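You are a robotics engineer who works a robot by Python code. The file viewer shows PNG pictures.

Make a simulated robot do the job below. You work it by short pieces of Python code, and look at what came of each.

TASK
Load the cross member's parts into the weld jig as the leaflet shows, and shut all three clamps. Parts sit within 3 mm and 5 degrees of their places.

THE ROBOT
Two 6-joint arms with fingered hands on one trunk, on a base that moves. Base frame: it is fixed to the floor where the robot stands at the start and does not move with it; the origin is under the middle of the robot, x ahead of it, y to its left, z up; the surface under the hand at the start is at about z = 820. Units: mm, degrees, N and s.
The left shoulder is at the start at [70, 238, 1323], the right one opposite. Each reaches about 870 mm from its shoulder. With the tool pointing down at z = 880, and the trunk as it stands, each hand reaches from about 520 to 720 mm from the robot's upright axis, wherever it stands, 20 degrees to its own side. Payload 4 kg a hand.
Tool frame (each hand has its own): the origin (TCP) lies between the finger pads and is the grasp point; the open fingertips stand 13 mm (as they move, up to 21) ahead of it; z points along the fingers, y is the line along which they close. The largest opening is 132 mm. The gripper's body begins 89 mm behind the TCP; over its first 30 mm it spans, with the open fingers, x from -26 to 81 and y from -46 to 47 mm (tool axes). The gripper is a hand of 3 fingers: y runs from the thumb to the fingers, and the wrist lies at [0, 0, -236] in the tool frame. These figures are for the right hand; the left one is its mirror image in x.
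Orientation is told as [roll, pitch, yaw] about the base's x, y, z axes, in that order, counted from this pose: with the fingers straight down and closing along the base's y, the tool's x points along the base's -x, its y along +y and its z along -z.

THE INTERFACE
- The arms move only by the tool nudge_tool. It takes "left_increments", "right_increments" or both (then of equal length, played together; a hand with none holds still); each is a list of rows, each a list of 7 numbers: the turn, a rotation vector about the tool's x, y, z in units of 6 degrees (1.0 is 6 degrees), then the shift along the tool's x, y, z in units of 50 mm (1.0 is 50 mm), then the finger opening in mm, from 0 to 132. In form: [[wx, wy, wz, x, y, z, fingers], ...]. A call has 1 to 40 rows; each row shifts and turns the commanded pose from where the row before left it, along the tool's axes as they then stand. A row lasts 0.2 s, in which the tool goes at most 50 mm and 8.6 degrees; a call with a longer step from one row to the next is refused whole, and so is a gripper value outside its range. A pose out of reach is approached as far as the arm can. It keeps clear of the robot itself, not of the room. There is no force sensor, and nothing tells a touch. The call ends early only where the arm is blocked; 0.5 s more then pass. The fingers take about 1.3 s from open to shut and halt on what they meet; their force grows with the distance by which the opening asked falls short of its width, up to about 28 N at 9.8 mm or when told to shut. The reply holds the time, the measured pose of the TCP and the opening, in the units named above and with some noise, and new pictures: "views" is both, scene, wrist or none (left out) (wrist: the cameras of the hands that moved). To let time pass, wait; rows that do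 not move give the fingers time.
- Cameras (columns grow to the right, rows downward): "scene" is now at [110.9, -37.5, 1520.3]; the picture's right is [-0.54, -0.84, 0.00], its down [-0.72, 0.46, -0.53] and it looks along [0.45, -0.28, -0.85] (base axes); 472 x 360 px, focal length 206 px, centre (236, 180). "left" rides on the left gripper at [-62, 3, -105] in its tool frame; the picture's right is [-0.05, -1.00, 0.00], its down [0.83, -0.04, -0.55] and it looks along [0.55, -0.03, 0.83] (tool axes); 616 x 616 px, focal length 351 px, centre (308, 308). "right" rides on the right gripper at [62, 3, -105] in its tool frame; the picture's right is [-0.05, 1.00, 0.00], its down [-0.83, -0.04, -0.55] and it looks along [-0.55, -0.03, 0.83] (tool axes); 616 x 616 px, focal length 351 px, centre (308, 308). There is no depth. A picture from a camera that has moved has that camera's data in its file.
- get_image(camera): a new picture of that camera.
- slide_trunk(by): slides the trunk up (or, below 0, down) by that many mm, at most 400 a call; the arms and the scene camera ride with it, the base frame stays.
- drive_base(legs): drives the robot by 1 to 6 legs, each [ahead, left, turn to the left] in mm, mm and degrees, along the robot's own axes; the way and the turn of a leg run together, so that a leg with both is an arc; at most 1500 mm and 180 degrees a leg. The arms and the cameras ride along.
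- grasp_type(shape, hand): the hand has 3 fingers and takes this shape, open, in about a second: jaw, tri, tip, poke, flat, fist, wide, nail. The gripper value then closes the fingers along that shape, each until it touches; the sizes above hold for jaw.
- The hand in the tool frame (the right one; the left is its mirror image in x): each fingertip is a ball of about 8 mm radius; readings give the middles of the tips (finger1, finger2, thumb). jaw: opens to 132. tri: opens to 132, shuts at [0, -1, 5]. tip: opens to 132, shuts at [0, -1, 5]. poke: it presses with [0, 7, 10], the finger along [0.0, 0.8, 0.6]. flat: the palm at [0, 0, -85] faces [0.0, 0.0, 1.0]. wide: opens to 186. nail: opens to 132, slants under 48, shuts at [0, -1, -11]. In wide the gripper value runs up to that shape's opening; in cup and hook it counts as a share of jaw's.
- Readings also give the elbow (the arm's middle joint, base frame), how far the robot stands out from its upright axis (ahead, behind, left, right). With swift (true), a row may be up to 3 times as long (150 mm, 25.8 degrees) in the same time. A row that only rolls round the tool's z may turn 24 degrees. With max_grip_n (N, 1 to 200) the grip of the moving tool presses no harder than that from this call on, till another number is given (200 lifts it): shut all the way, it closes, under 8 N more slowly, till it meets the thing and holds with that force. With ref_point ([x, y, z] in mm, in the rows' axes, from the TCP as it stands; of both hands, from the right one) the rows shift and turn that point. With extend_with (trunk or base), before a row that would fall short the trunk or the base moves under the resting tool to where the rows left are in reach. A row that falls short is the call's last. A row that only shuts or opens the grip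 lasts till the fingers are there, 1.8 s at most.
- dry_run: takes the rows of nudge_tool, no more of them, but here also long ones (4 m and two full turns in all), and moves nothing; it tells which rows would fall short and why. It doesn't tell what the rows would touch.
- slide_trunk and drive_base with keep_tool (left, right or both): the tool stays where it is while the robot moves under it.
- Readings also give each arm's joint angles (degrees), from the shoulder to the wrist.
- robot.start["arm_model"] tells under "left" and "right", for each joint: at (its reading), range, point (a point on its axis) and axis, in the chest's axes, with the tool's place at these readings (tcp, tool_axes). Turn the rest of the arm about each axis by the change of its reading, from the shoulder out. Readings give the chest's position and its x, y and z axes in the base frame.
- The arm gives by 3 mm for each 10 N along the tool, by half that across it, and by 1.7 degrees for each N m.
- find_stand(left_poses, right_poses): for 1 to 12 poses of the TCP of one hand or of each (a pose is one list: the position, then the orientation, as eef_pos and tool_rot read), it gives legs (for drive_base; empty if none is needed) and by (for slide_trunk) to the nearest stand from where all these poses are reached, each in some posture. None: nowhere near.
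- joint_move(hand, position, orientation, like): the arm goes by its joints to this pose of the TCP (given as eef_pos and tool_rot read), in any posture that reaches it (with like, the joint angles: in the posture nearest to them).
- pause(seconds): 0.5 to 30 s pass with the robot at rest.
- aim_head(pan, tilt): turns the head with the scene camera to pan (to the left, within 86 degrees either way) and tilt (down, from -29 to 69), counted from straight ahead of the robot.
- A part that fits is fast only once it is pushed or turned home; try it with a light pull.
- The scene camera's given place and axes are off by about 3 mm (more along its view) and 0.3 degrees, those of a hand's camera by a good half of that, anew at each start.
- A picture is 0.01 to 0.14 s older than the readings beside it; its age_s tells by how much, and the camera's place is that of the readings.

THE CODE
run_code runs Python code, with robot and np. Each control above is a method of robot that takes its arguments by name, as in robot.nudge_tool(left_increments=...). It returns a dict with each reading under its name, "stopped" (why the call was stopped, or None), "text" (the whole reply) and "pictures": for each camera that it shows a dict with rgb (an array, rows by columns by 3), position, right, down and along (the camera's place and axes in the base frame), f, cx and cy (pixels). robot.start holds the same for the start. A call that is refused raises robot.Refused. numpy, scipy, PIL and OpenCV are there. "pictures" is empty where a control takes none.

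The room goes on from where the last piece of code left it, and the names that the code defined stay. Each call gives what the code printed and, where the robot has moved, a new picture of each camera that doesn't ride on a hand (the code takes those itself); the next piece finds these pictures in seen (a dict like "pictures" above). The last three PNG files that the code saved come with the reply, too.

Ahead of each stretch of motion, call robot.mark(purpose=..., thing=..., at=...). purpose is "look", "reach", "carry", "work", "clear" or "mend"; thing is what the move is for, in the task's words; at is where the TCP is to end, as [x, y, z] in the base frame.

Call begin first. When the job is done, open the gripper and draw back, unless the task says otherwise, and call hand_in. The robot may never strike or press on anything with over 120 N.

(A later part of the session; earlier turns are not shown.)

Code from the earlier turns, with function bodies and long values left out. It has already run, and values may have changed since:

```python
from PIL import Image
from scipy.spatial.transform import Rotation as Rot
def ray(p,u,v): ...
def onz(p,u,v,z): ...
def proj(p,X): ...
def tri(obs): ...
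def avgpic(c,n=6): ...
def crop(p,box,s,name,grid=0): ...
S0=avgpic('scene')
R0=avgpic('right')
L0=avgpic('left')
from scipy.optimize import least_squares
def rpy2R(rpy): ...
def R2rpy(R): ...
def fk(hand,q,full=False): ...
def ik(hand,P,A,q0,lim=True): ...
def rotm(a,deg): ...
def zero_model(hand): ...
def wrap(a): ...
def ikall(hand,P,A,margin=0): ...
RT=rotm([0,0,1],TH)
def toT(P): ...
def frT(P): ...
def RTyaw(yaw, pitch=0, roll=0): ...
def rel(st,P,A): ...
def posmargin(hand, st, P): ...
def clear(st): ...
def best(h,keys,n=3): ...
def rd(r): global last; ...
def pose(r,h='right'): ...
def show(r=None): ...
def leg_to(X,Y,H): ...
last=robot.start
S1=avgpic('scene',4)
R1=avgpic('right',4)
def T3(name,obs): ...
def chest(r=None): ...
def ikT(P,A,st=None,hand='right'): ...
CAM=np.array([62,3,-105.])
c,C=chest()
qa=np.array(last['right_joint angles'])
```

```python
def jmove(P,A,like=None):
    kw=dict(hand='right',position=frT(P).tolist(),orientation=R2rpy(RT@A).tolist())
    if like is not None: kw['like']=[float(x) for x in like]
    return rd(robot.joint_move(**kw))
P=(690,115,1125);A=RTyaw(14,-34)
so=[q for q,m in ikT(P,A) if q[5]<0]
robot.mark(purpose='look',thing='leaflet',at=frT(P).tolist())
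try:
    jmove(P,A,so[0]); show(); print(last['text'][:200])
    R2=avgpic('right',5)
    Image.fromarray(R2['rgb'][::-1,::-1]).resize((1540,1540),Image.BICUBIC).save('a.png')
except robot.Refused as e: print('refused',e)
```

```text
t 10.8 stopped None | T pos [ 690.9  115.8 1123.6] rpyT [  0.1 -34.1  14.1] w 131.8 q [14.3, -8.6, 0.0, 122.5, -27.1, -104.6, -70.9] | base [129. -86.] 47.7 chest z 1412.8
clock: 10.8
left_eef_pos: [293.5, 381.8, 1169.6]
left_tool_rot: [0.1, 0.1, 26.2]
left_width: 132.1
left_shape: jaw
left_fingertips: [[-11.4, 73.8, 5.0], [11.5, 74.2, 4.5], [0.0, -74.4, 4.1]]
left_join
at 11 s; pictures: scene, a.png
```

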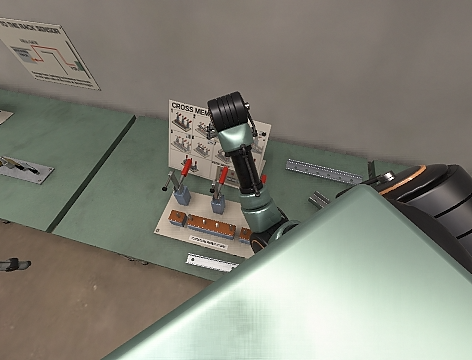

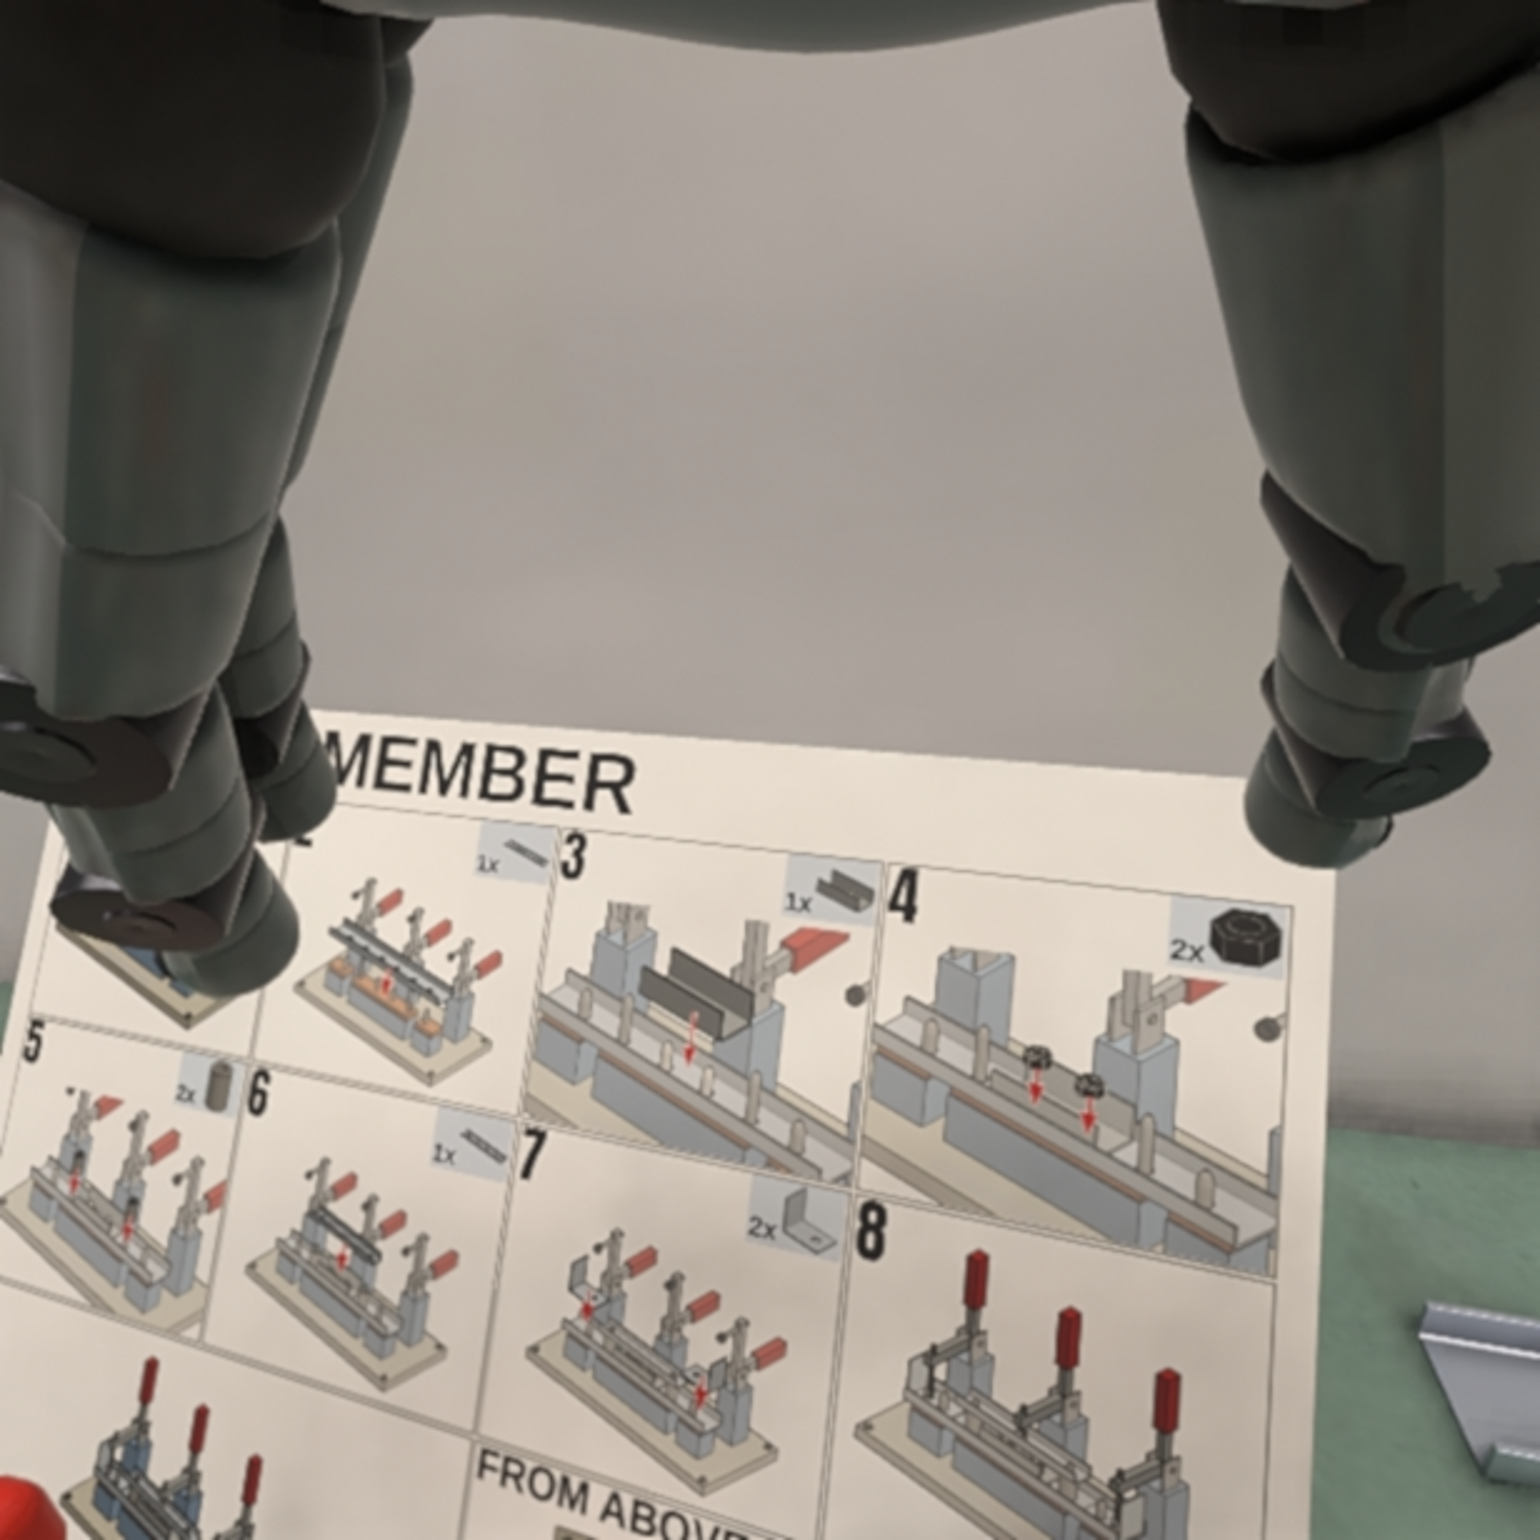

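```python
def cropr(p,box,s,name):
    im=Image.fromarray(p['rgb'][::-1,::-1]).crop(box).resize((int((box[2]-box[0])*s),int((box[3]-box[1])*s)),Image.LANCZOS); im.save(name)
cropr(R2,(80,420,350,605),5.5,'a.png'); cropr(R2,(330,470,530,616),7,'b.png'); cropr(R2,(200,320,530,510),4.5,'c.png')
```

```text
at 11 s; pictures: a.png, b.png, c.png
```

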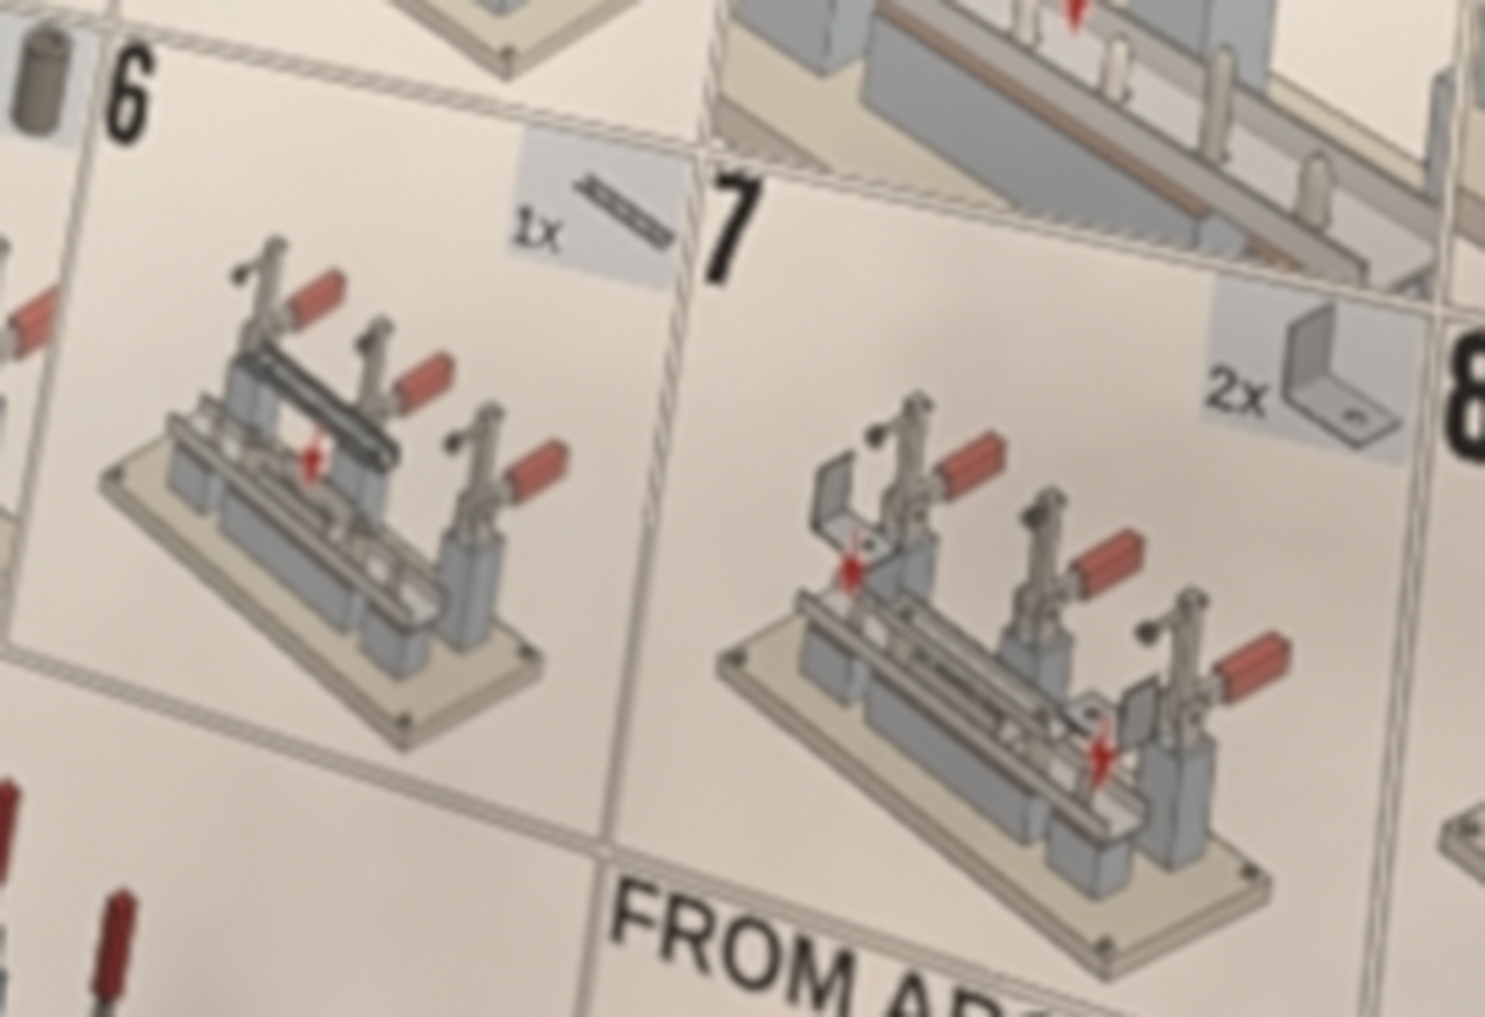

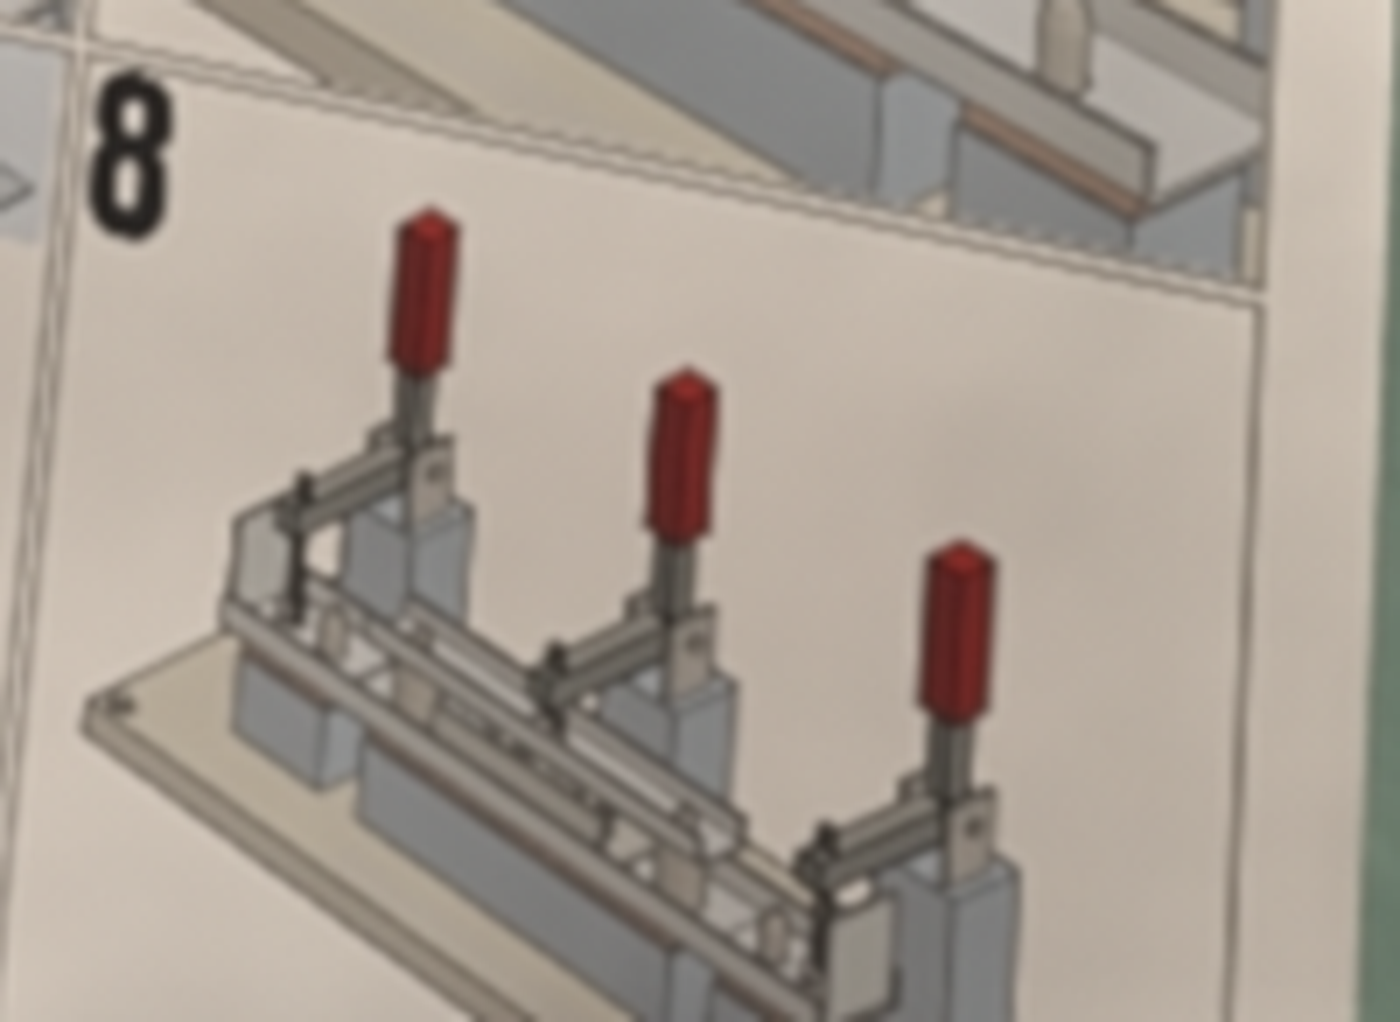

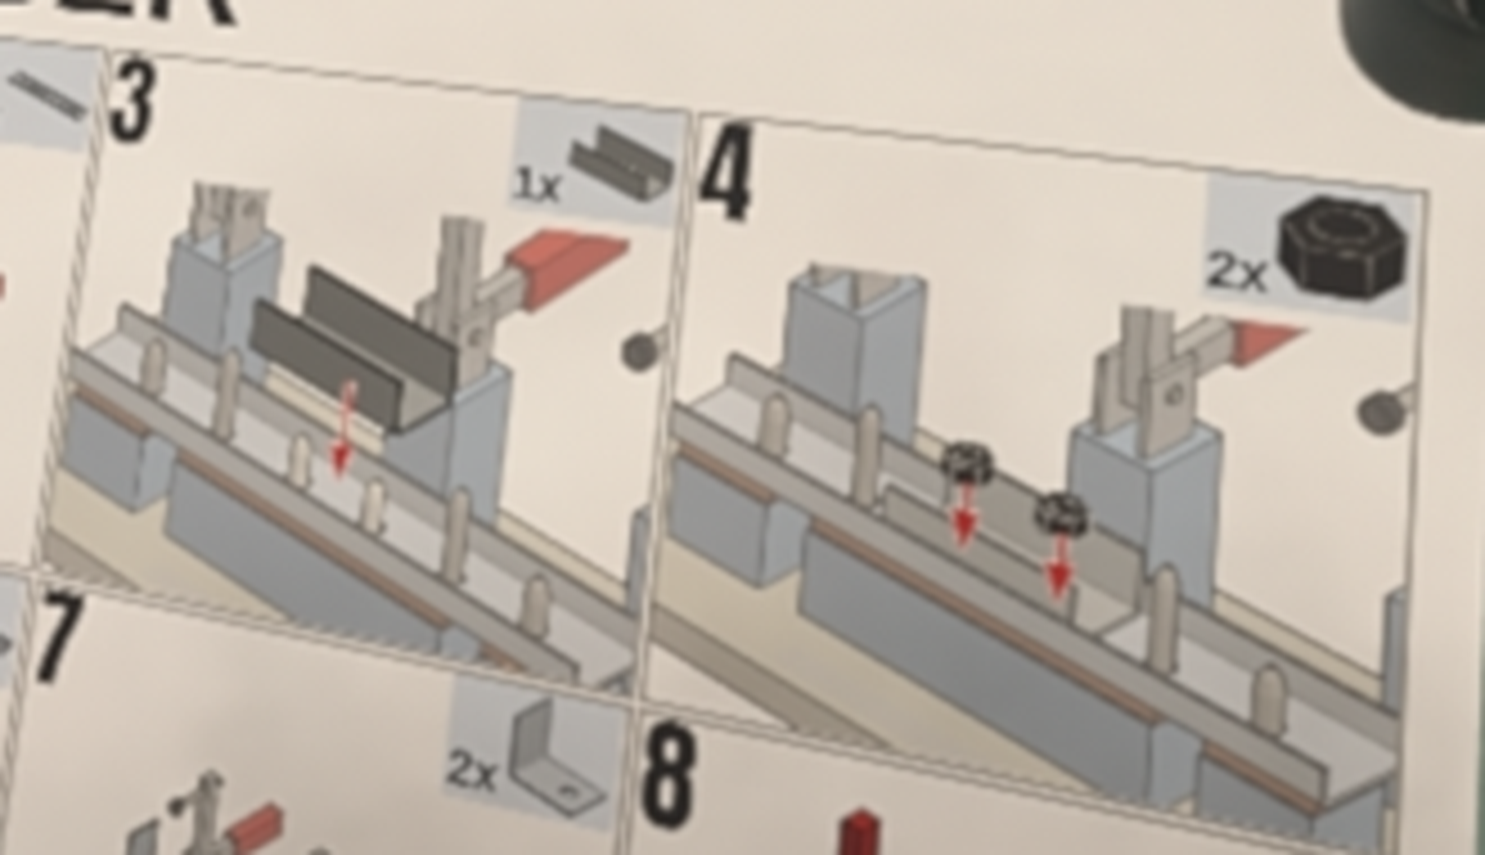

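```python
from scipy.spatial.transform import Slerp
r=robot.get_image(camera='right'); print([k for k in r])
def meas(n=6,cam='right'):
    rs=[robot.get_image(camera=cam) for i in range(n)]
    ps=[r['pictures'][cam] for r in rs]
    q=dict(ps[0]); q['rgb']=np.mean([p['rgb'].astype(float) for p in ps],0).round().astype(np.uint8)
    for k in ['position','right','down','along']: q[k]=np.mean([p[k] for p in ps],0)
    if 'right_eef_pos' in rs[0]:
        q['P']=toT(np.mean([r['right_eef_pos'] for r in rs],0))
        q['A']=RT.T@Rot.from_matrix([rpy2R(r['right_tool_rot']) for r in rs]).mean().as_matrix()
        q['w']=np.mean([r['right_width'] for r in rs]); q['tips']=np.mean([r['right_fingertips'] for r in rs],0)
        q['sd']=np.std([r['right_eef_pos'] for r in rs],0)
    return q
m=meas(); print({k:np.round(v,2) for k,v in m.items() if k!='rgb'})
crop(R1,(150,170,240,250),12,'a.png',10); crop(R0,(250,350,330,410),12,'b.png',10); crop(R2,(0,0,80,120),9,'c.png',10)
```

```text
['stopped', 'text', 'taken', 'pictures']
{'position': array([ 575.7, -127.7, 1178.4]), 'right': array([0.17, 0.98, 0.03]), 'down': array([ 0.37, -0.09,  0.92]), 'along': array([ 0.91, -0.15, -0.38]), 'f': np.float64(351.3), 'cx': np.float64(308.0), 'cy': np.float64(308.0), 'age_s': np.float64(0.03)}
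at 11 s; pictures: a.png, b.png, c.png
```

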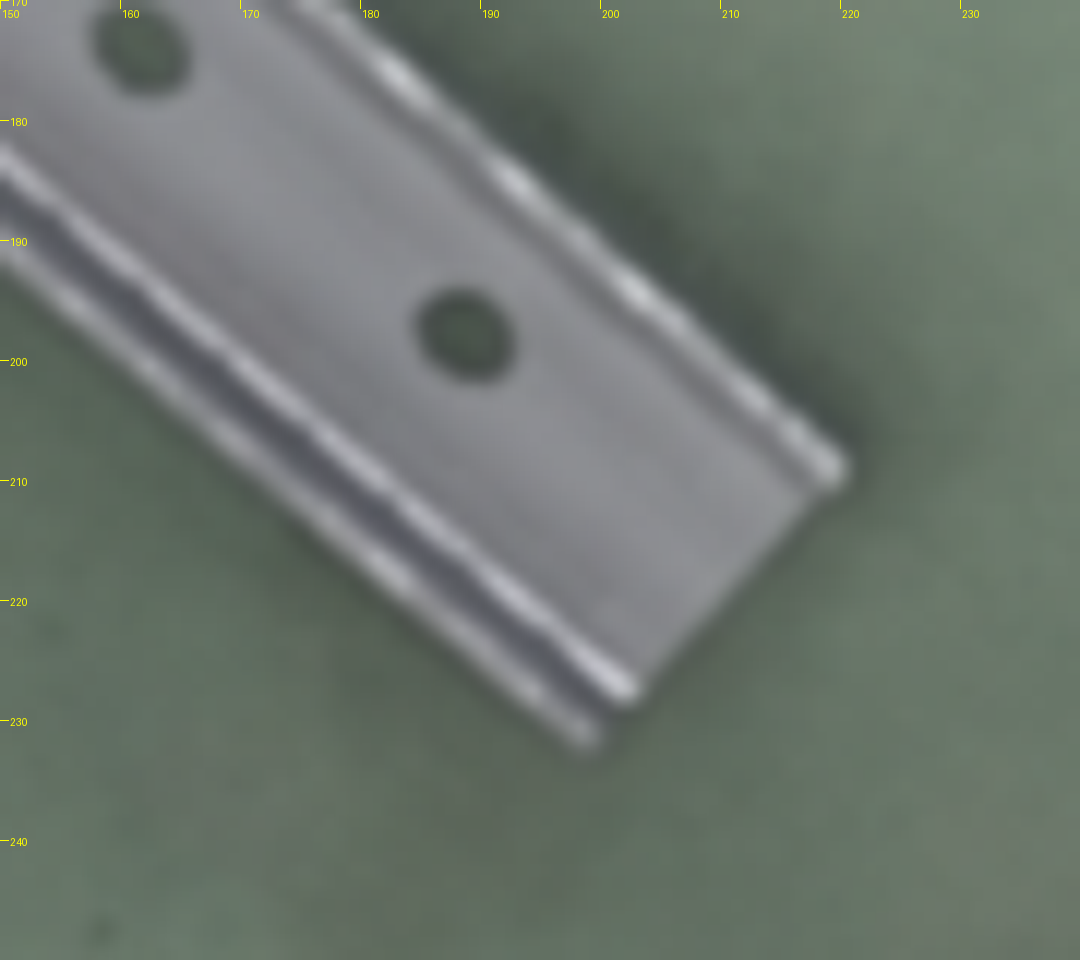

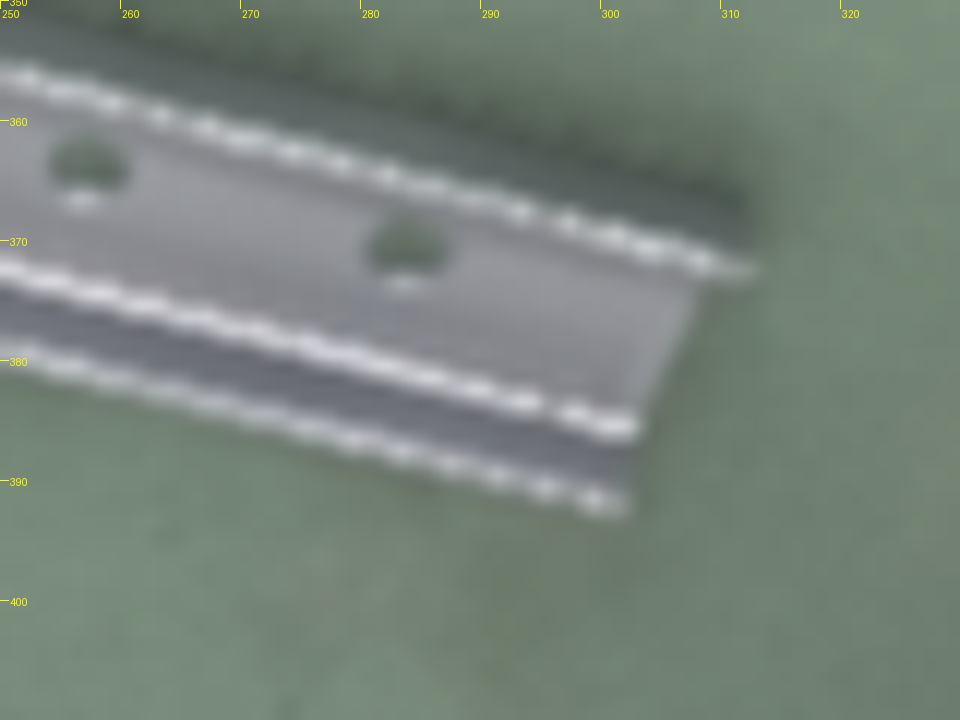

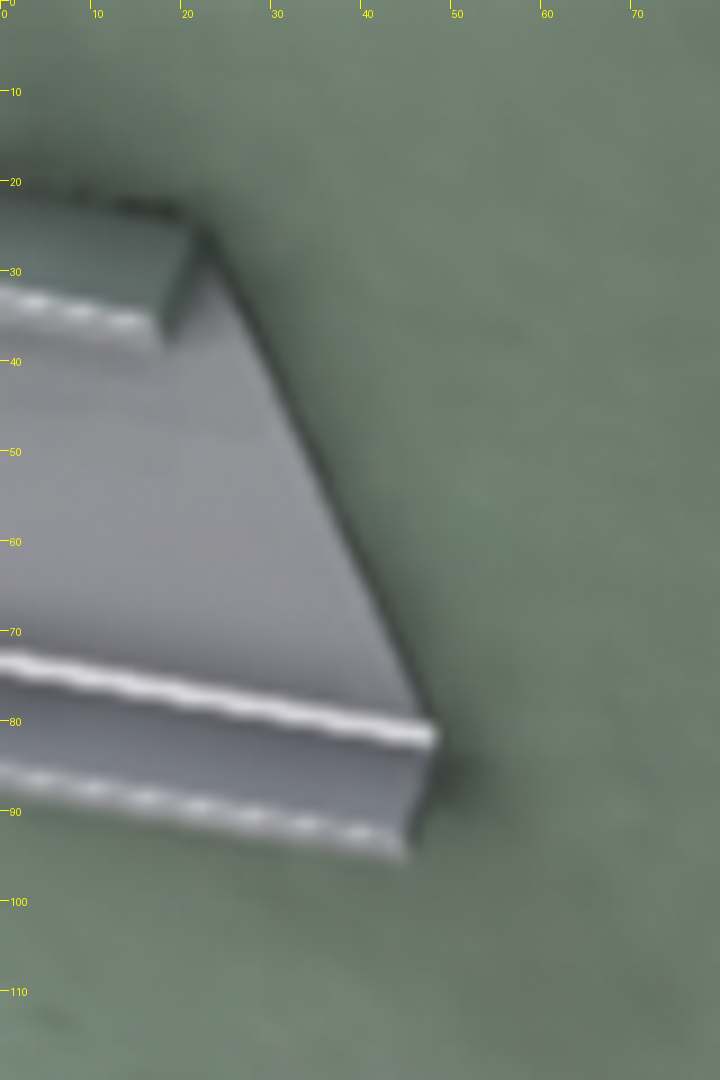

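```python
T3('far top',[(R1,199.3,231.8),(R0,302,392.3),(R2,45,94.5)])
T3('near top',[(R1,220,209.3),(R0,312.5,372.6),(R2,18,38)])
T3('far inner bottom',[(R1,202.7,227.7),(R0,303,385.6),(R2,48.3,81.7)])
def curT():
    P,A=pose(last); return toT(P),RT.T@A
def plan(wps,start=None,g0=None,wd=2.0):
    # wps: (P,A,grip,speed mm/row); None keeps the last value. bench frame
    P0,A0=start if start is not None else CUR
    Ps=[np.array(P0,float)];As=[A0];gs=[GRIP if g0 is None else g0];ts=[0.]
    for w in wps:
        P,A,g,v=(list(w)+[None]*4)[:4]
        P=Ps[-1] if P is None else np.array(P,float); A=As[-1] if A is None else A; g=gs[-1] if g is None else g; v=v or 42
        ang=np.degrees(np.linalg.norm(Rot.from_matrix(As[-1].T@A).as_rotvec()))
        ts.append(ts[-1]+max(np.linalg.norm(P-Ps[-1])/v,ang/min(8.,v*.4),abs(g-gs[-1])/25,.05)); Ps.append(P);As.append(A);gs.append(g)
    ts=np.array(ts);Ps=np.array(Ps); sl=Slerp(ts,Rot.from_matrix(As)); n=int(np.ceil(ts[-1]+wd-1e-6)); out=[]
    for i in range(1,n+1):
        t=np.clip(i*(ts[-1]+wd)/n-np.linspace(0,wd,21),0,ts[-1])
        out.append((np.array([np.interp(t,ts,Ps[:,k]).mean() for k in range(3)]),sl(t).mean().as_matrix(),float(np.interp(t,ts,gs).mean())))
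    rows=[];P,A=Ps[0],A0
    for Pn,An,g in out:
        rows.append([*(np.degrees(Rot.from_matrix(A.T@An).as_rotvec())/6),*(A.T@(Pn-P)/50),round(g,2)]); P,A=Pn,An
    return [[float(x) for x in r] for r in rows],out
def check(out,st=None,verbose=False):
    ms=[];qs=[]
    for P,A,g in out:
        so=[(q,m) for q,m in (ikall('right',*rel(st,P,A),margin=-40) if st is not None else ikall('right',(frT(P)-chest()[0])@chest()[1],chest()[1].T@RT@A,margin=-40)) if q[5]<0 and q[1]<90]
        ms.append(so[0][1] if so else -99); qs.append(so[0][0] if so else np.zeros(7))
        if verbose: print(P.round(),R2rpy(A).round(),qs[-1].round(),round(ms[-1]))
    i=int(np.argmin(ms)); return 'rows %d min margin %.0f at row %d q=%s'%(len(out),ms[i],i,qs[i].round().tolist()),ms[i]
MOUNT=[]
def camR(p): return np.stack([p['right'],p['down'],p['along']],1)
def look(n=6):
    global CUR
    q=meas(n); t=np.mean([m[0] for m in MOUNT],0); M=Rot.from_matrix([m[1] for m in MOUNT]).mean().as_matrix()
    u,s,vt=np.linalg.svd(camR(q)); A=u@vt@M.T; P=q['position']-A@t
    q['P'],q['A']=toT(P),RT.T@A; q['w']=last['right_width']; q['tips']=np.array(last['right_fingertips']); CUR=(q['P'],q['A'])
    return q
def go(wps,wd=2.0,hold=0,n=6,**kw):
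    global GRIP,CUR
    rows,out=plan(wps,wd=wd); txt,m=check(out); print(txt)
    assert m>1.5,'margin'
    rows+= [[0,0,0,0,0,0,rows[-1][6]]]*hold
    r=rd(robot.nudge_tool(right_increments=rows,views='wrist',**kw)); GRIP=rows[-1][6]
    p=r['pictures']['right']; P,A=pose(r); MOUNT.append((A.T@(p['position']-P),A.T@camR(p)))
    q=look(n); show(); print('  avg',q['P'].round(1),R2rpy(q['A']).round(2),'err',(q['P']-out[-1][0]).round(1),np.degrees(Rot.from_matrix(q['A']@out[-1][1].T).as_rotvec()).round(2))
    return q
def save(q,name='a.png',s=2,flip=False):
    Image.fromarray(q['rgb'][::-1,::-1] if flip else q['rgb']).resize((int(616*s),int(616*s)),Image.BICUBIC).save(name)
CUR=curT(); GRIP=132
rows,out=plan([((690,40,1085),RTyaw(5,-8),132),((760,-150,1050),RTyaw(-50,0),90),((847,-276,950),RTyaw(-91.4),70)])
print(check(out,verbose=True))
```

```text
far top [ 874.1 -106.5  840.7] [[0.1, -1.2], [0.1, 0.1], [1.5, 1.8]]
near top [ 820.6 -104.6  841.2] [[0.4, -1.0], [-0.1, 0.1], [1.6, 2.1]]
far inner bottom [ 871.6 -105.7  825.8] [[0.3, -1.2], [-0.0, -0.0], [1.5, 2.2]]
[ 691.  110. 1121.] [  0. -32.  13.] [  15.   -6.    0.  122.  -24. -107.  -69.] 8
[ 691.   95. 1113.] [  1. -27.  11.] [  16.   -0.    0.  121.  -17. -113.  -64.] 2
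[ 690.   73. 1102.] [  1. -20.   9.] [  17.    8.    0.  119.   -4. -120.  -55.] -5
[ 691.   52. 1092.] [  0. -13.   6.] [  18.   16.    0.  116.    9. -124.  -46.] -9
[ 695.   28. 1083.] [ 0. -8.  1.] [  17.   23.    0.  115.   21. -124.  -36.] -9
[ 704.    2. 1078.] [ 1. -6. -6.] [  14.   31.    0.  114.   31. -121.  -25.] -6
[ 714.  -25. 1073.] [  1.  -5. -14.] [  11.   40.    0.  114.   40. -116.  -14.] -1
[ 724.  -52. 1068.] [  1.  -4. -22.] [   6.   49.    0.  113.   49. -110.   -4.] 5
[ 734.  -79. 1063.] [  1.  -3. -29.] [   1.   59.    0.  112.   58. -101.    5.] 14
[ 744. -105. 1058.] [  1.  -2. -37.] [ -6.  70.   0. 110.  67. -91.  13.] 24
[ 754. -132. 1053.] [  0.  -1. -45.] [0. 0. 0. 0. 0. 0. 0.] -99
[ 766. -157. 1042.] [  0.  -0. -53.] [0. 0. 0. 0. 0. 0. 0.] -99
[ 782. -182. 1025.] [  0.   0. -60.] [0. 0. 0. 0. 0. 0. 0.] -99
[ 798. -205. 1006.] [  0.   0. -68.] [0. 0. 0. 0. 0. 0. 0.] -99
[ 815. -229.  987.] [  0.   0. -76.] [-29.  86.   0.  86.  88. -61.  29.] 37
[ 831. -253.  968.] [  0.   0. -84.] [-19.  75.   0.  79.  80. -68.  30.] 47
[ 843. -270.  955.] [  0.   0. -89.] [-14.  71.   0.  73.  76. -70.  30.] 45
[ 847. -276.  950.] [  0.   0. -91.] [-13.  69.   0.  70.  75. -71.  29.] 44
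('rows 18 min margin -99 at row 10 q=[0.0, 0.0, 0.0, 0.0, 0.0, 0.0, 0.0]', -99)
at 11 s; pictures: none, as the robot has not moved
```

```python
def boxpts(lo,hi,st=4):
    g=[np.linspace(a,b,max(2,int((b-a)/st)+1)) for a,b in zip(lo,hi)]
    M=np.array(np.meshgrid(*g,indexing='ij')).reshape(3,-1).T
    return M[np.any((M==np.array(lo))|(M==np.array(hi)),1)]
CY=[-17.5,132.5,282.5]; PADX=[476,506,476]
def clamp_pts(i,ang=0):
    y=CY[i]
    fix=np.vstack([boxpts((526,y-16,830),(568,y+16,938),8),boxpts((532,y-12,938),(560,y+12,970),6)])
    mv=np.vstack([boxpts((532,y-5,957),(548,y+5,1046)),boxpts((PADX[i],y-8,1027),(PADX[i]+12,y+8,1043)),boxpts((PADX[i],y-4,1031),(560,y+4,1039)),boxpts((546,y-4,951),(600,y+4,965)),boxpts((600,y-8,949),(668,y+8,967))])
    pv=np.array([546,y,957.]); mv=(mv-pv)@rotm([0,1,0],-ang).T+pv
    return fix,mv
def mkobs(angs=(0,0,0)):
    O={}
    for i,n in enumerate('RML'):
        O['post'+n],O['clamp'+n]=clamp_pts(i,angs[i])
    a,b=np.meshgrid(np.linspace(0,1,43),np.linspace(0,1,32)); a=a.ravel()[:,None];b=b.ravel()[:,None]
    BRp=np.array([660,10,820.]);TRp=np.array([812,-1,1083.]);dL=np.array([34,424,0.])
    O['leaflet']=np.vstack([BRp+a*dL+b*(TRp-BRp),np.array([820,10,820.])+a*dL+b*np.array([-60,0,170.])])
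    O['pins']=np.vstack([boxpts((451,y-5,880),(461,y+5,z),5) for y,z in zip([7,57,107,157,207,257],[912,932,912,912,932,912])])
    return O
OBS=mkobs()
def sdbox(p,lo,hi):
    c=(np.array(lo)+hi)/2;h=(np.array(hi)-lo)/2;q=np.abs(p-c)-h
    return np.linalg.norm(np.maximum(q,0),axis=1)+np.minimum(q.max(1),0)
def sdcap(p,a,b,ra,rb):
    a=np.array(a,float);b=np.array(b,float);t=np.clip((p-a)@(b-a)/((b-a)@(b-a)),0,1)
    return np.linalg.norm(p-a-t[:,None]*(b-a),axis=1)-(ra+(rb-ra)*t)
def handsd(p,g):
    d={'palm':sdbox(p,(-28,-46,-138),(28,46,-85)),'wrist':np.minimum(sdcap(p,(0,0,-150),(0,0,-200),36,36),sdcap(p,(0,0,-235),(0,0,-237),60,60)),
       'cam':np.minimum(sdbox(p,(45,-24,-140),(85,28,-90)),sdbox(p,(28,-15,-195),(85,15,-130)))}
    yt=g/2+8; ym=max(yt,33)+4; fs=[]
    for x,s in [(12,1),(-12,1),(0,-1)]:
        fs+= [sdcap(p,(x,s*33,-85),(x,s*ym,-40),13,12),sdcap(p,(x,s*ym,-40),(x,s*yt,5),12,8)]
    d['fing']=np.min(fs,0); return d
def clearance(out,skip=(),top=4):
    res={}
    for i,(P,A,g) in enumerate(out):
        for n,pts in OBS.items():
            if n in skip: continue
            p=(pts-P)@A
            if np.linalg.norm(p+[0,0,120],axis=1).min()>260: continue
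            for k,v in handsd(p,g).items():
                m=v.min()
                if m<res.get((n,k),(1e9,))[0]: res[(n,k)]=(round(float(m),1),i)
    return sorted(res.items(),key=lambda x:x[1][0])[:top]
def pre(wps,start=None,g0=None,wd=2.0,st=None,verbose=False,skip=()):
    rows,out=plan(wps,start,g0,wd); print(check(out,st,verbose)[0],clearance(out,skip)); return out
W1=[((705,20,1075),RTyaw(5,-24),110)]
W2=[((745,-75,1035),RTyaw(-12,-18),80),((815,-160,990),RTyaw(-45,-6),76),((847,-276,930),RTyaw(-91.4),76)]
o=pre(W1,verbose=True); o=pre(W2,start=o[-1][:2],g0=110,verbose=True)
```

```text
[ 692.  108. 1119.] [  0. -33.  13.] [  14.   -6.    0.  122.  -25. -106.  -69.] 9
[ 696.   84. 1108.] [  0. -31.  11.] [  12.    0.    0.  123.  -19. -109.  -64.] 6
[ 700.   51. 1091.] [  0. -27.   8.] [  10.   10.    0.  124.   -8. -112.  -54.] 3
[ 704.   28. 1079.] [  0. -25.   6.] [   8.   17.    0.  124.    0. -113.  -47.] 2
[ 705.   20. 1075.] [ -0. -24.   5.] [   7.   19.    0.  124.    3. -113.  -45.] 2
rows 5 min margin 2 at row 3 q=[8.0, 17.0, 0.0, 124.0, 0.0, -113.0, -47.0] [(('leaflet', 'fing'), (80.0, 4)), (('clampR', 'cam'), (88.9, 4)), (('clampM', 'fing'), (101.7, 4)), (('clampR', 'fing'), (105.9, 4))]
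[ 709.   11. 1071.] [  0. -23.   3.] [   6.   22.    0.  123.    6. -112.  -41.] 3
[ 720.  -15. 1060.] [  0. -22.  -1.] [   4.   31.    0.  122.   15. -110.  -32.] 5
[ 735.  -51. 1045.] [  0. -19.  -8.] [  -0.   41.    0.  119.   26. -105.  -20.] 10
[ 750.  -79. 1032.] [  0. -17. -15.] [  -3.   49.    0.  115.   34. -100.  -12.] 15
[ 766. -101. 1021.] [  1. -14. -22.] [ -4.  54.   0. 110.  40. -96.  -5.] 19
[ 782. -120. 1011.] [  1. -12. -30.] [ -4.  57.   0. 105.  46. -93.  -1.] 22
[ 798. -139. 1001.] [  1.  -9. -37.] [ -4.  59.   0.  98.  50. -90.   2.] 25
[ 811. -158.  991.] [  0.  -7. -44.] [ -3.  60.   0.  92.  53. -88.   4.] 27
[ 820. -178.  981.] [  0.  -5. -52.] [ -4.  62.   0.  88.  57. -85.   8.] 30
[ 825. -198.  971.] [  1.  -4. -60.] [ -6.  63.   0.  84.  60. -81.  13.] 34
[ 831. -217.  960.] [  1.  -3. -68.] [ -8.  65.   0.  81.  63. -78.  18.] 37
[ 836. -237.  950.] [  1.  -2. -76.] [ -9.  65.   0.  77.  66. -76.  21.] 39
[ 842. -257.  940.] [  0.  -1. -84.] [ -9.  65.   0.  72.  68. -74.  25.] 41
[ 846. -271.  933.] [  0.  -0. -89.] [ -9.  65.   0.  68.  69. -72.  27.] 43
[ 847. -276.  930.] [  0.   0. -91.] [ -9.  65.   0.  67.  70. -72.  27.] 43
rows 15 min margin 3 at row 0 q=[6.0, 22.0, 0.0, 123.0, 6.0, -112.0, -41.0] [(('leaflet', 'fing'), (22.5, 2)), (('leaflet', 'palm'), (70.2, 4)), (('leaflet', 'cam'), (81.3, 7)), (('clampR', 'cam'), (87.1, 1))]
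at 11 s; pictures: none, as the robot has not moved
```

```python
TILT=7
def Rch(yaw,tilt=TILT): # fingers across a channel; hand leans toward the robot
    return rotm([0,0,1],yaw+90)@rotm([0,1,0],-tilt)@RTyaw(-90)
W=[((705,15,1075),RTyaw(4,-27),100),((742,-80,1035),RTyaw(-12,-20),80),((815,-160,990),RTyaw(-45,-8),80),((847,-276,925),Rch(-91.4),80)]
o=pre(W); print(Rch(-90).round(2))
robot.mark(purpose='reach',thing='long channel',at=frT([847,-276,828]).tolist())
R3=go(W); save(R3)
```

```text
rows 18 min margin 4 at row 3 q=[4.0, 21.0, 0.0, 125.0, 2.0, -111.0, -41.0] [(('leaflet', 'fing'), (23.9, 5)), (('leaflet', 'palm'), (74.8, 7)), (('leaflet', 'cam'), (80.7, 10)), (('clampR', 'cam'), (81.4, 4))]
[[-0.    0.99  0.12]
 [ 1.    0.    0.  ]
 [-0.    0.12 -0.99]]
rows 18 min margin 4 at row 3 q=[4.0, 21.0, 0.0, 125.0, 2.0, -111.0, -41.0]
t 15.1 stopped None | T pos [ 846.1 -278.5  927.6] rpyT [  6.8  -0.1 -91.5] w 78.7 q [-22.2, 71.3, 0.0, 75.7, 72.9, -58.4, 36.3] | base [129. -86.] 47.7 chest z 1413.3
  avg [ 846.1 -278.5  927.6] [  6.8  -0.1 -91.5] err [-0.9 -2.5  2.6] [-0.09  0.2  -0.1 ]
at 15 s; pictures: scene, a.png
```

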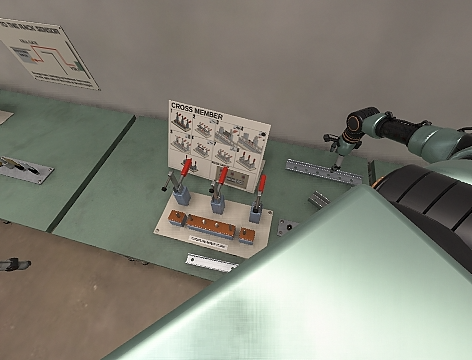

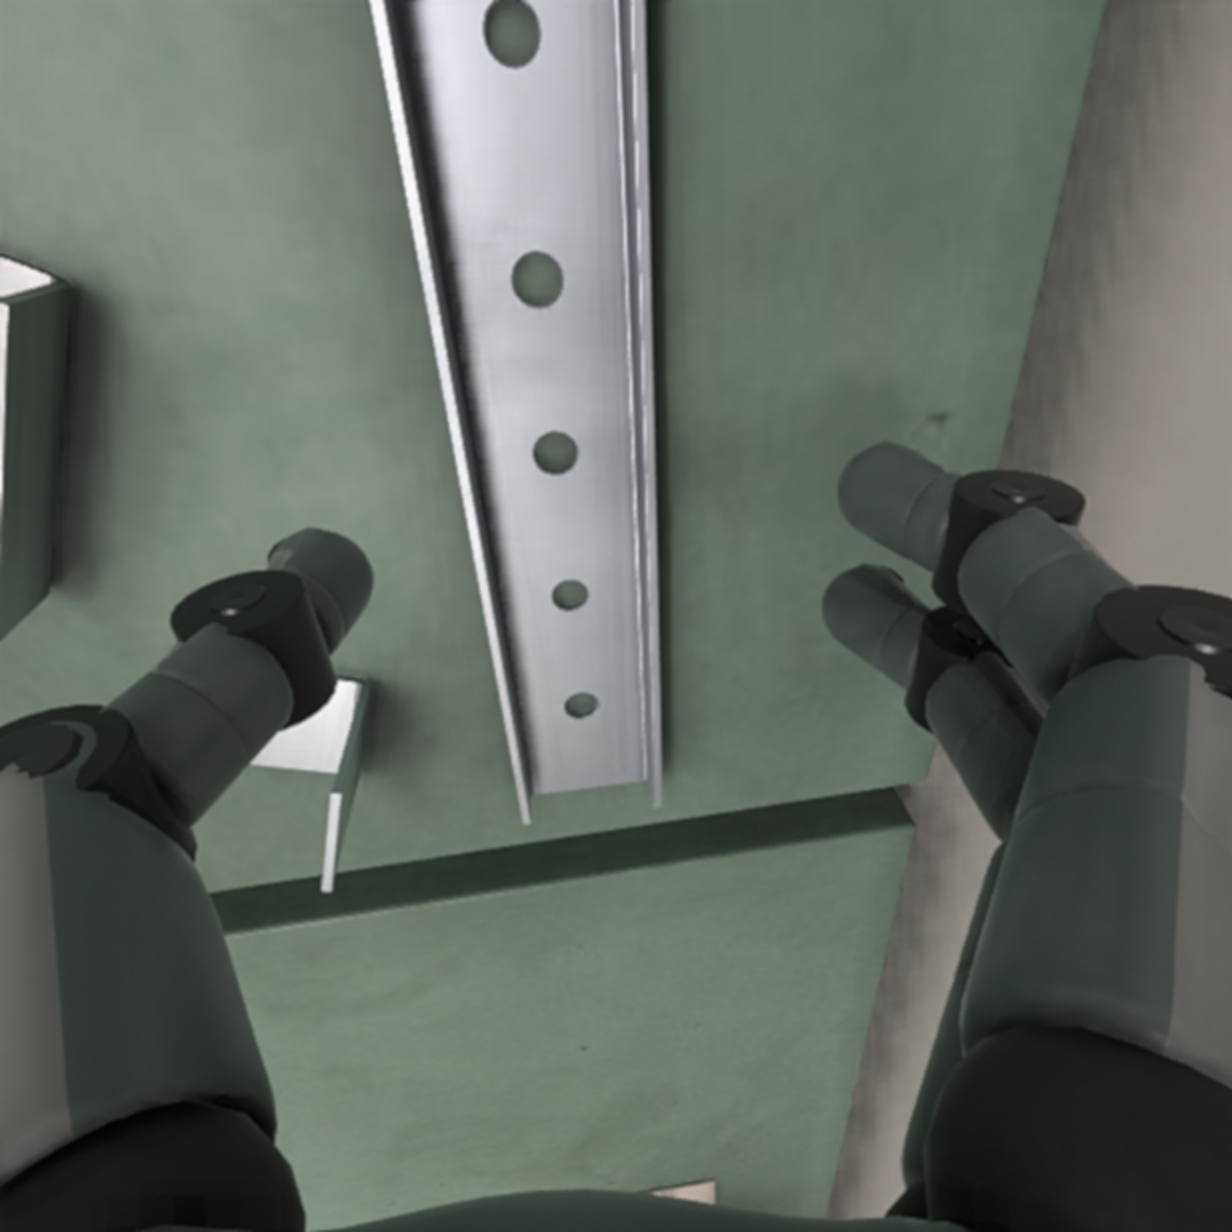

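```python
from scipy.ndimage import map_coordinates, gaussian_filter
def samp(p,uv,sig=0.6):
    im=p.setdefault('_f',{}).get(sig)
    if im is None: im=p['_f'][sig]=gaussian_filter(p['rgb'].astype(float),(sig,sig,0))
    uv=np.asarray(uv); return np.stack([map_coordinates(im[...,c],[uv[...,1]-.5,uv[...,0]-.5],order=1,mode='nearest') for c in range(3)],-1)
def pT(p,X): return proj(p,frT(X))
def zT(p,u,v,z): return toT(onz(p,u,v,z))
def circ(p,c,r,dr=2.5,n=48,it=3,arc=None,fixr=False,axes=None):
    # fit a level circle (bench frame) to the strongest edge round c
    c=np.array(c,float); e1,e2=axes if axes is not None else (np.array([1.,0,0]),np.array([0,1.,0]))
    a=np.linspace(0,2*np.pi,n,endpoint=False) if arc is None else np.radians(np.linspace(arc[0],arc[1],n))
    D=np.cos(a)[:,None]*e1+np.sin(a)[:,None]*e2
    for k in range(it):
        rs=np.linspace(r-dr,r+dr,61); X=c+D[:,None,:]*rs[None,:,None]
        I=samp(p,pT(p,X)); g=np.linalg.norm(I[:,4:]-I[:,:-4],axis=2); j=g.argmax(1); rr=rs[2:-2][j]
        xy=np.c_[np.cos(a),np.sin(a)]*rr[:,None]
        s=least_squares(lambda x:np.linalg.norm(xy-x[:2],axis=1)-(r if fixr else x[2]),[0,0,r],loss='soft_l1',f_scale=.15)
        c=c+s.x[0]*e1+s.x[1]*e2; r=r if fixr else s.x[2]; dr=max(1.2,dr*.6)
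    return c,r,np.median(abs(s.fun))
H3=[]
for u,v in [(256,16),(268.5,139.5),(277.7,226.3),(285,297.5),(290.6,352.4)]:
    c,r,e=circ(R3,zT(R3,u,v,822.5),6.3); H3.append(c); print(c.round(2),round(r,2),round(e,2))
H3=np.array(H3); print('pitch',np.diff(H3[:,1]),'yaw',np.degrees(np.polyfit(H3[:,1],H3[:,0],1)[0]), toT(R3['position']))
for n,(u,v) in dict(nt=(263.5,412),ft=(329,403)).items(): print(n,zT(R3,u,v,840).round(1))
print(zT(R3,190,3,840),zT(R3,320,3,840))
# finger joints in the tool frame
def ontool(p,u,v,ax,val):
    o,d=ray(p,u,v); o=(toT(o)-p['P'])@p['A']; d=toT(d)@p['A']; return o+d*(val-o[ax])/d[ax]
print('finger mid',ontool(R3,600,314,0,22),'distal',ontool(R3,508,246,0,21),'thumb mid',ontool(R3,20,373,0,11),'distal',ontool(R3,116,301,0,9)); print(R3['tips'],MOUNT)
```

```text
[ 842.23 -194.2   822.5 ] 6.39 0.1
[ 840.91 -245.79  822.5 ] 6.94 0.04
[ 839.75 -294.35  822.5 ] 6.8 0.13
[ 838.27 -345.88  822.5 ] 6.19 0.13
[ 837.01 -396.35  822.5 ] 6.32 0.2
pitch [-51.58871521 -48.56312892 -51.52991478 -50.46604837] yaw 1.486601508825237 [ 839.53358012 -216.92973021 1031.3       ]
nt [ 809.4 -439.   840. ]
ft [ 862.3 -439.6  840. ]
[ 816.09741318 -190.21678875  840.        ] [ 869.23962667 -193.47659575  840.        ]
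finger mid [ 22.          55.59425621 -51.17073913] distal [ 21.          54.65093422 -18.23919835] thumb mid [ 11.         -60.26481408 -49.06434281] distal [  9.        -54.5893254 -17.646936 ]
[[ 12.4  47.4   5.4]
 [-12.   47.2   4.6]
 [  0.6 -49.2   4.4]] [(array([  61.15640513,    4.13356173, -104.04940067]), array([[-5.05965983e-02, -8.31456442e-01, -5.53329423e-01],
       [ 9.98663126e-01, -4.19842955e-02, -2.82312051e-02],
       [ 2.35461381e-04, -5.54018008e-01,  8.32480396e-01]]))]
at 15 s; pictures: none, as the robot has not moved
```

```python
from PIL import ImageDraw
def overlay(p,box,s,name,curves=(),pts=(),grid=20):
    crop(p,box,s,name,grid); im=Image.open(name); d=ImageDraw.Draw(im)
    for cv in curves:
        col=(255,0,0)
        if isinstance(cv,tuple): cv,col=cv
        uv=(pT(p,cv)-box[:2])*s; d.line([tuple(x) for x in uv],fill=col,width=1)
    for X in pts:
        u,v=(pT(p,X)-box[:2])*s; d.line([(u-5,v),(u+5,v)],fill=(255,0,255)); d.line([(u,v-5),(u,v+5)],fill=(255,0,255))
    im.save(name)
def ring(c,r,n=49,ax=None):
    a=np.linspace(0,2*np.pi,n); e1,e2=ax if ax is not None else (np.array([1.,0,0]),np.array([0,1.,0]))
    return np.array(c)+r*(np.cos(a)[:,None]*e1+np.sin(a)[:,None]*e2)
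def ballring(p,c,r):
    d=c-toT(p['position']); L=np.linalg.norm(d); d/=L; e1=np.cross(d,[0,0.3,1]);e1/=np.linalg.norm(e1);e2=np.cross(d,e1)
    return ring(c-d*r*r/L,r*np.sqrt(1-r*r/L/L),ax=(e1,e2))
tipsT=R3['P']+R3['tips']@R3['A'].T
overlay(R3,(110,200,510,350),4,'a.png',[ballring(R3,t,8) for t in tipsT],tipsT)
```

```text
at 15 s; pictures: a.png
```

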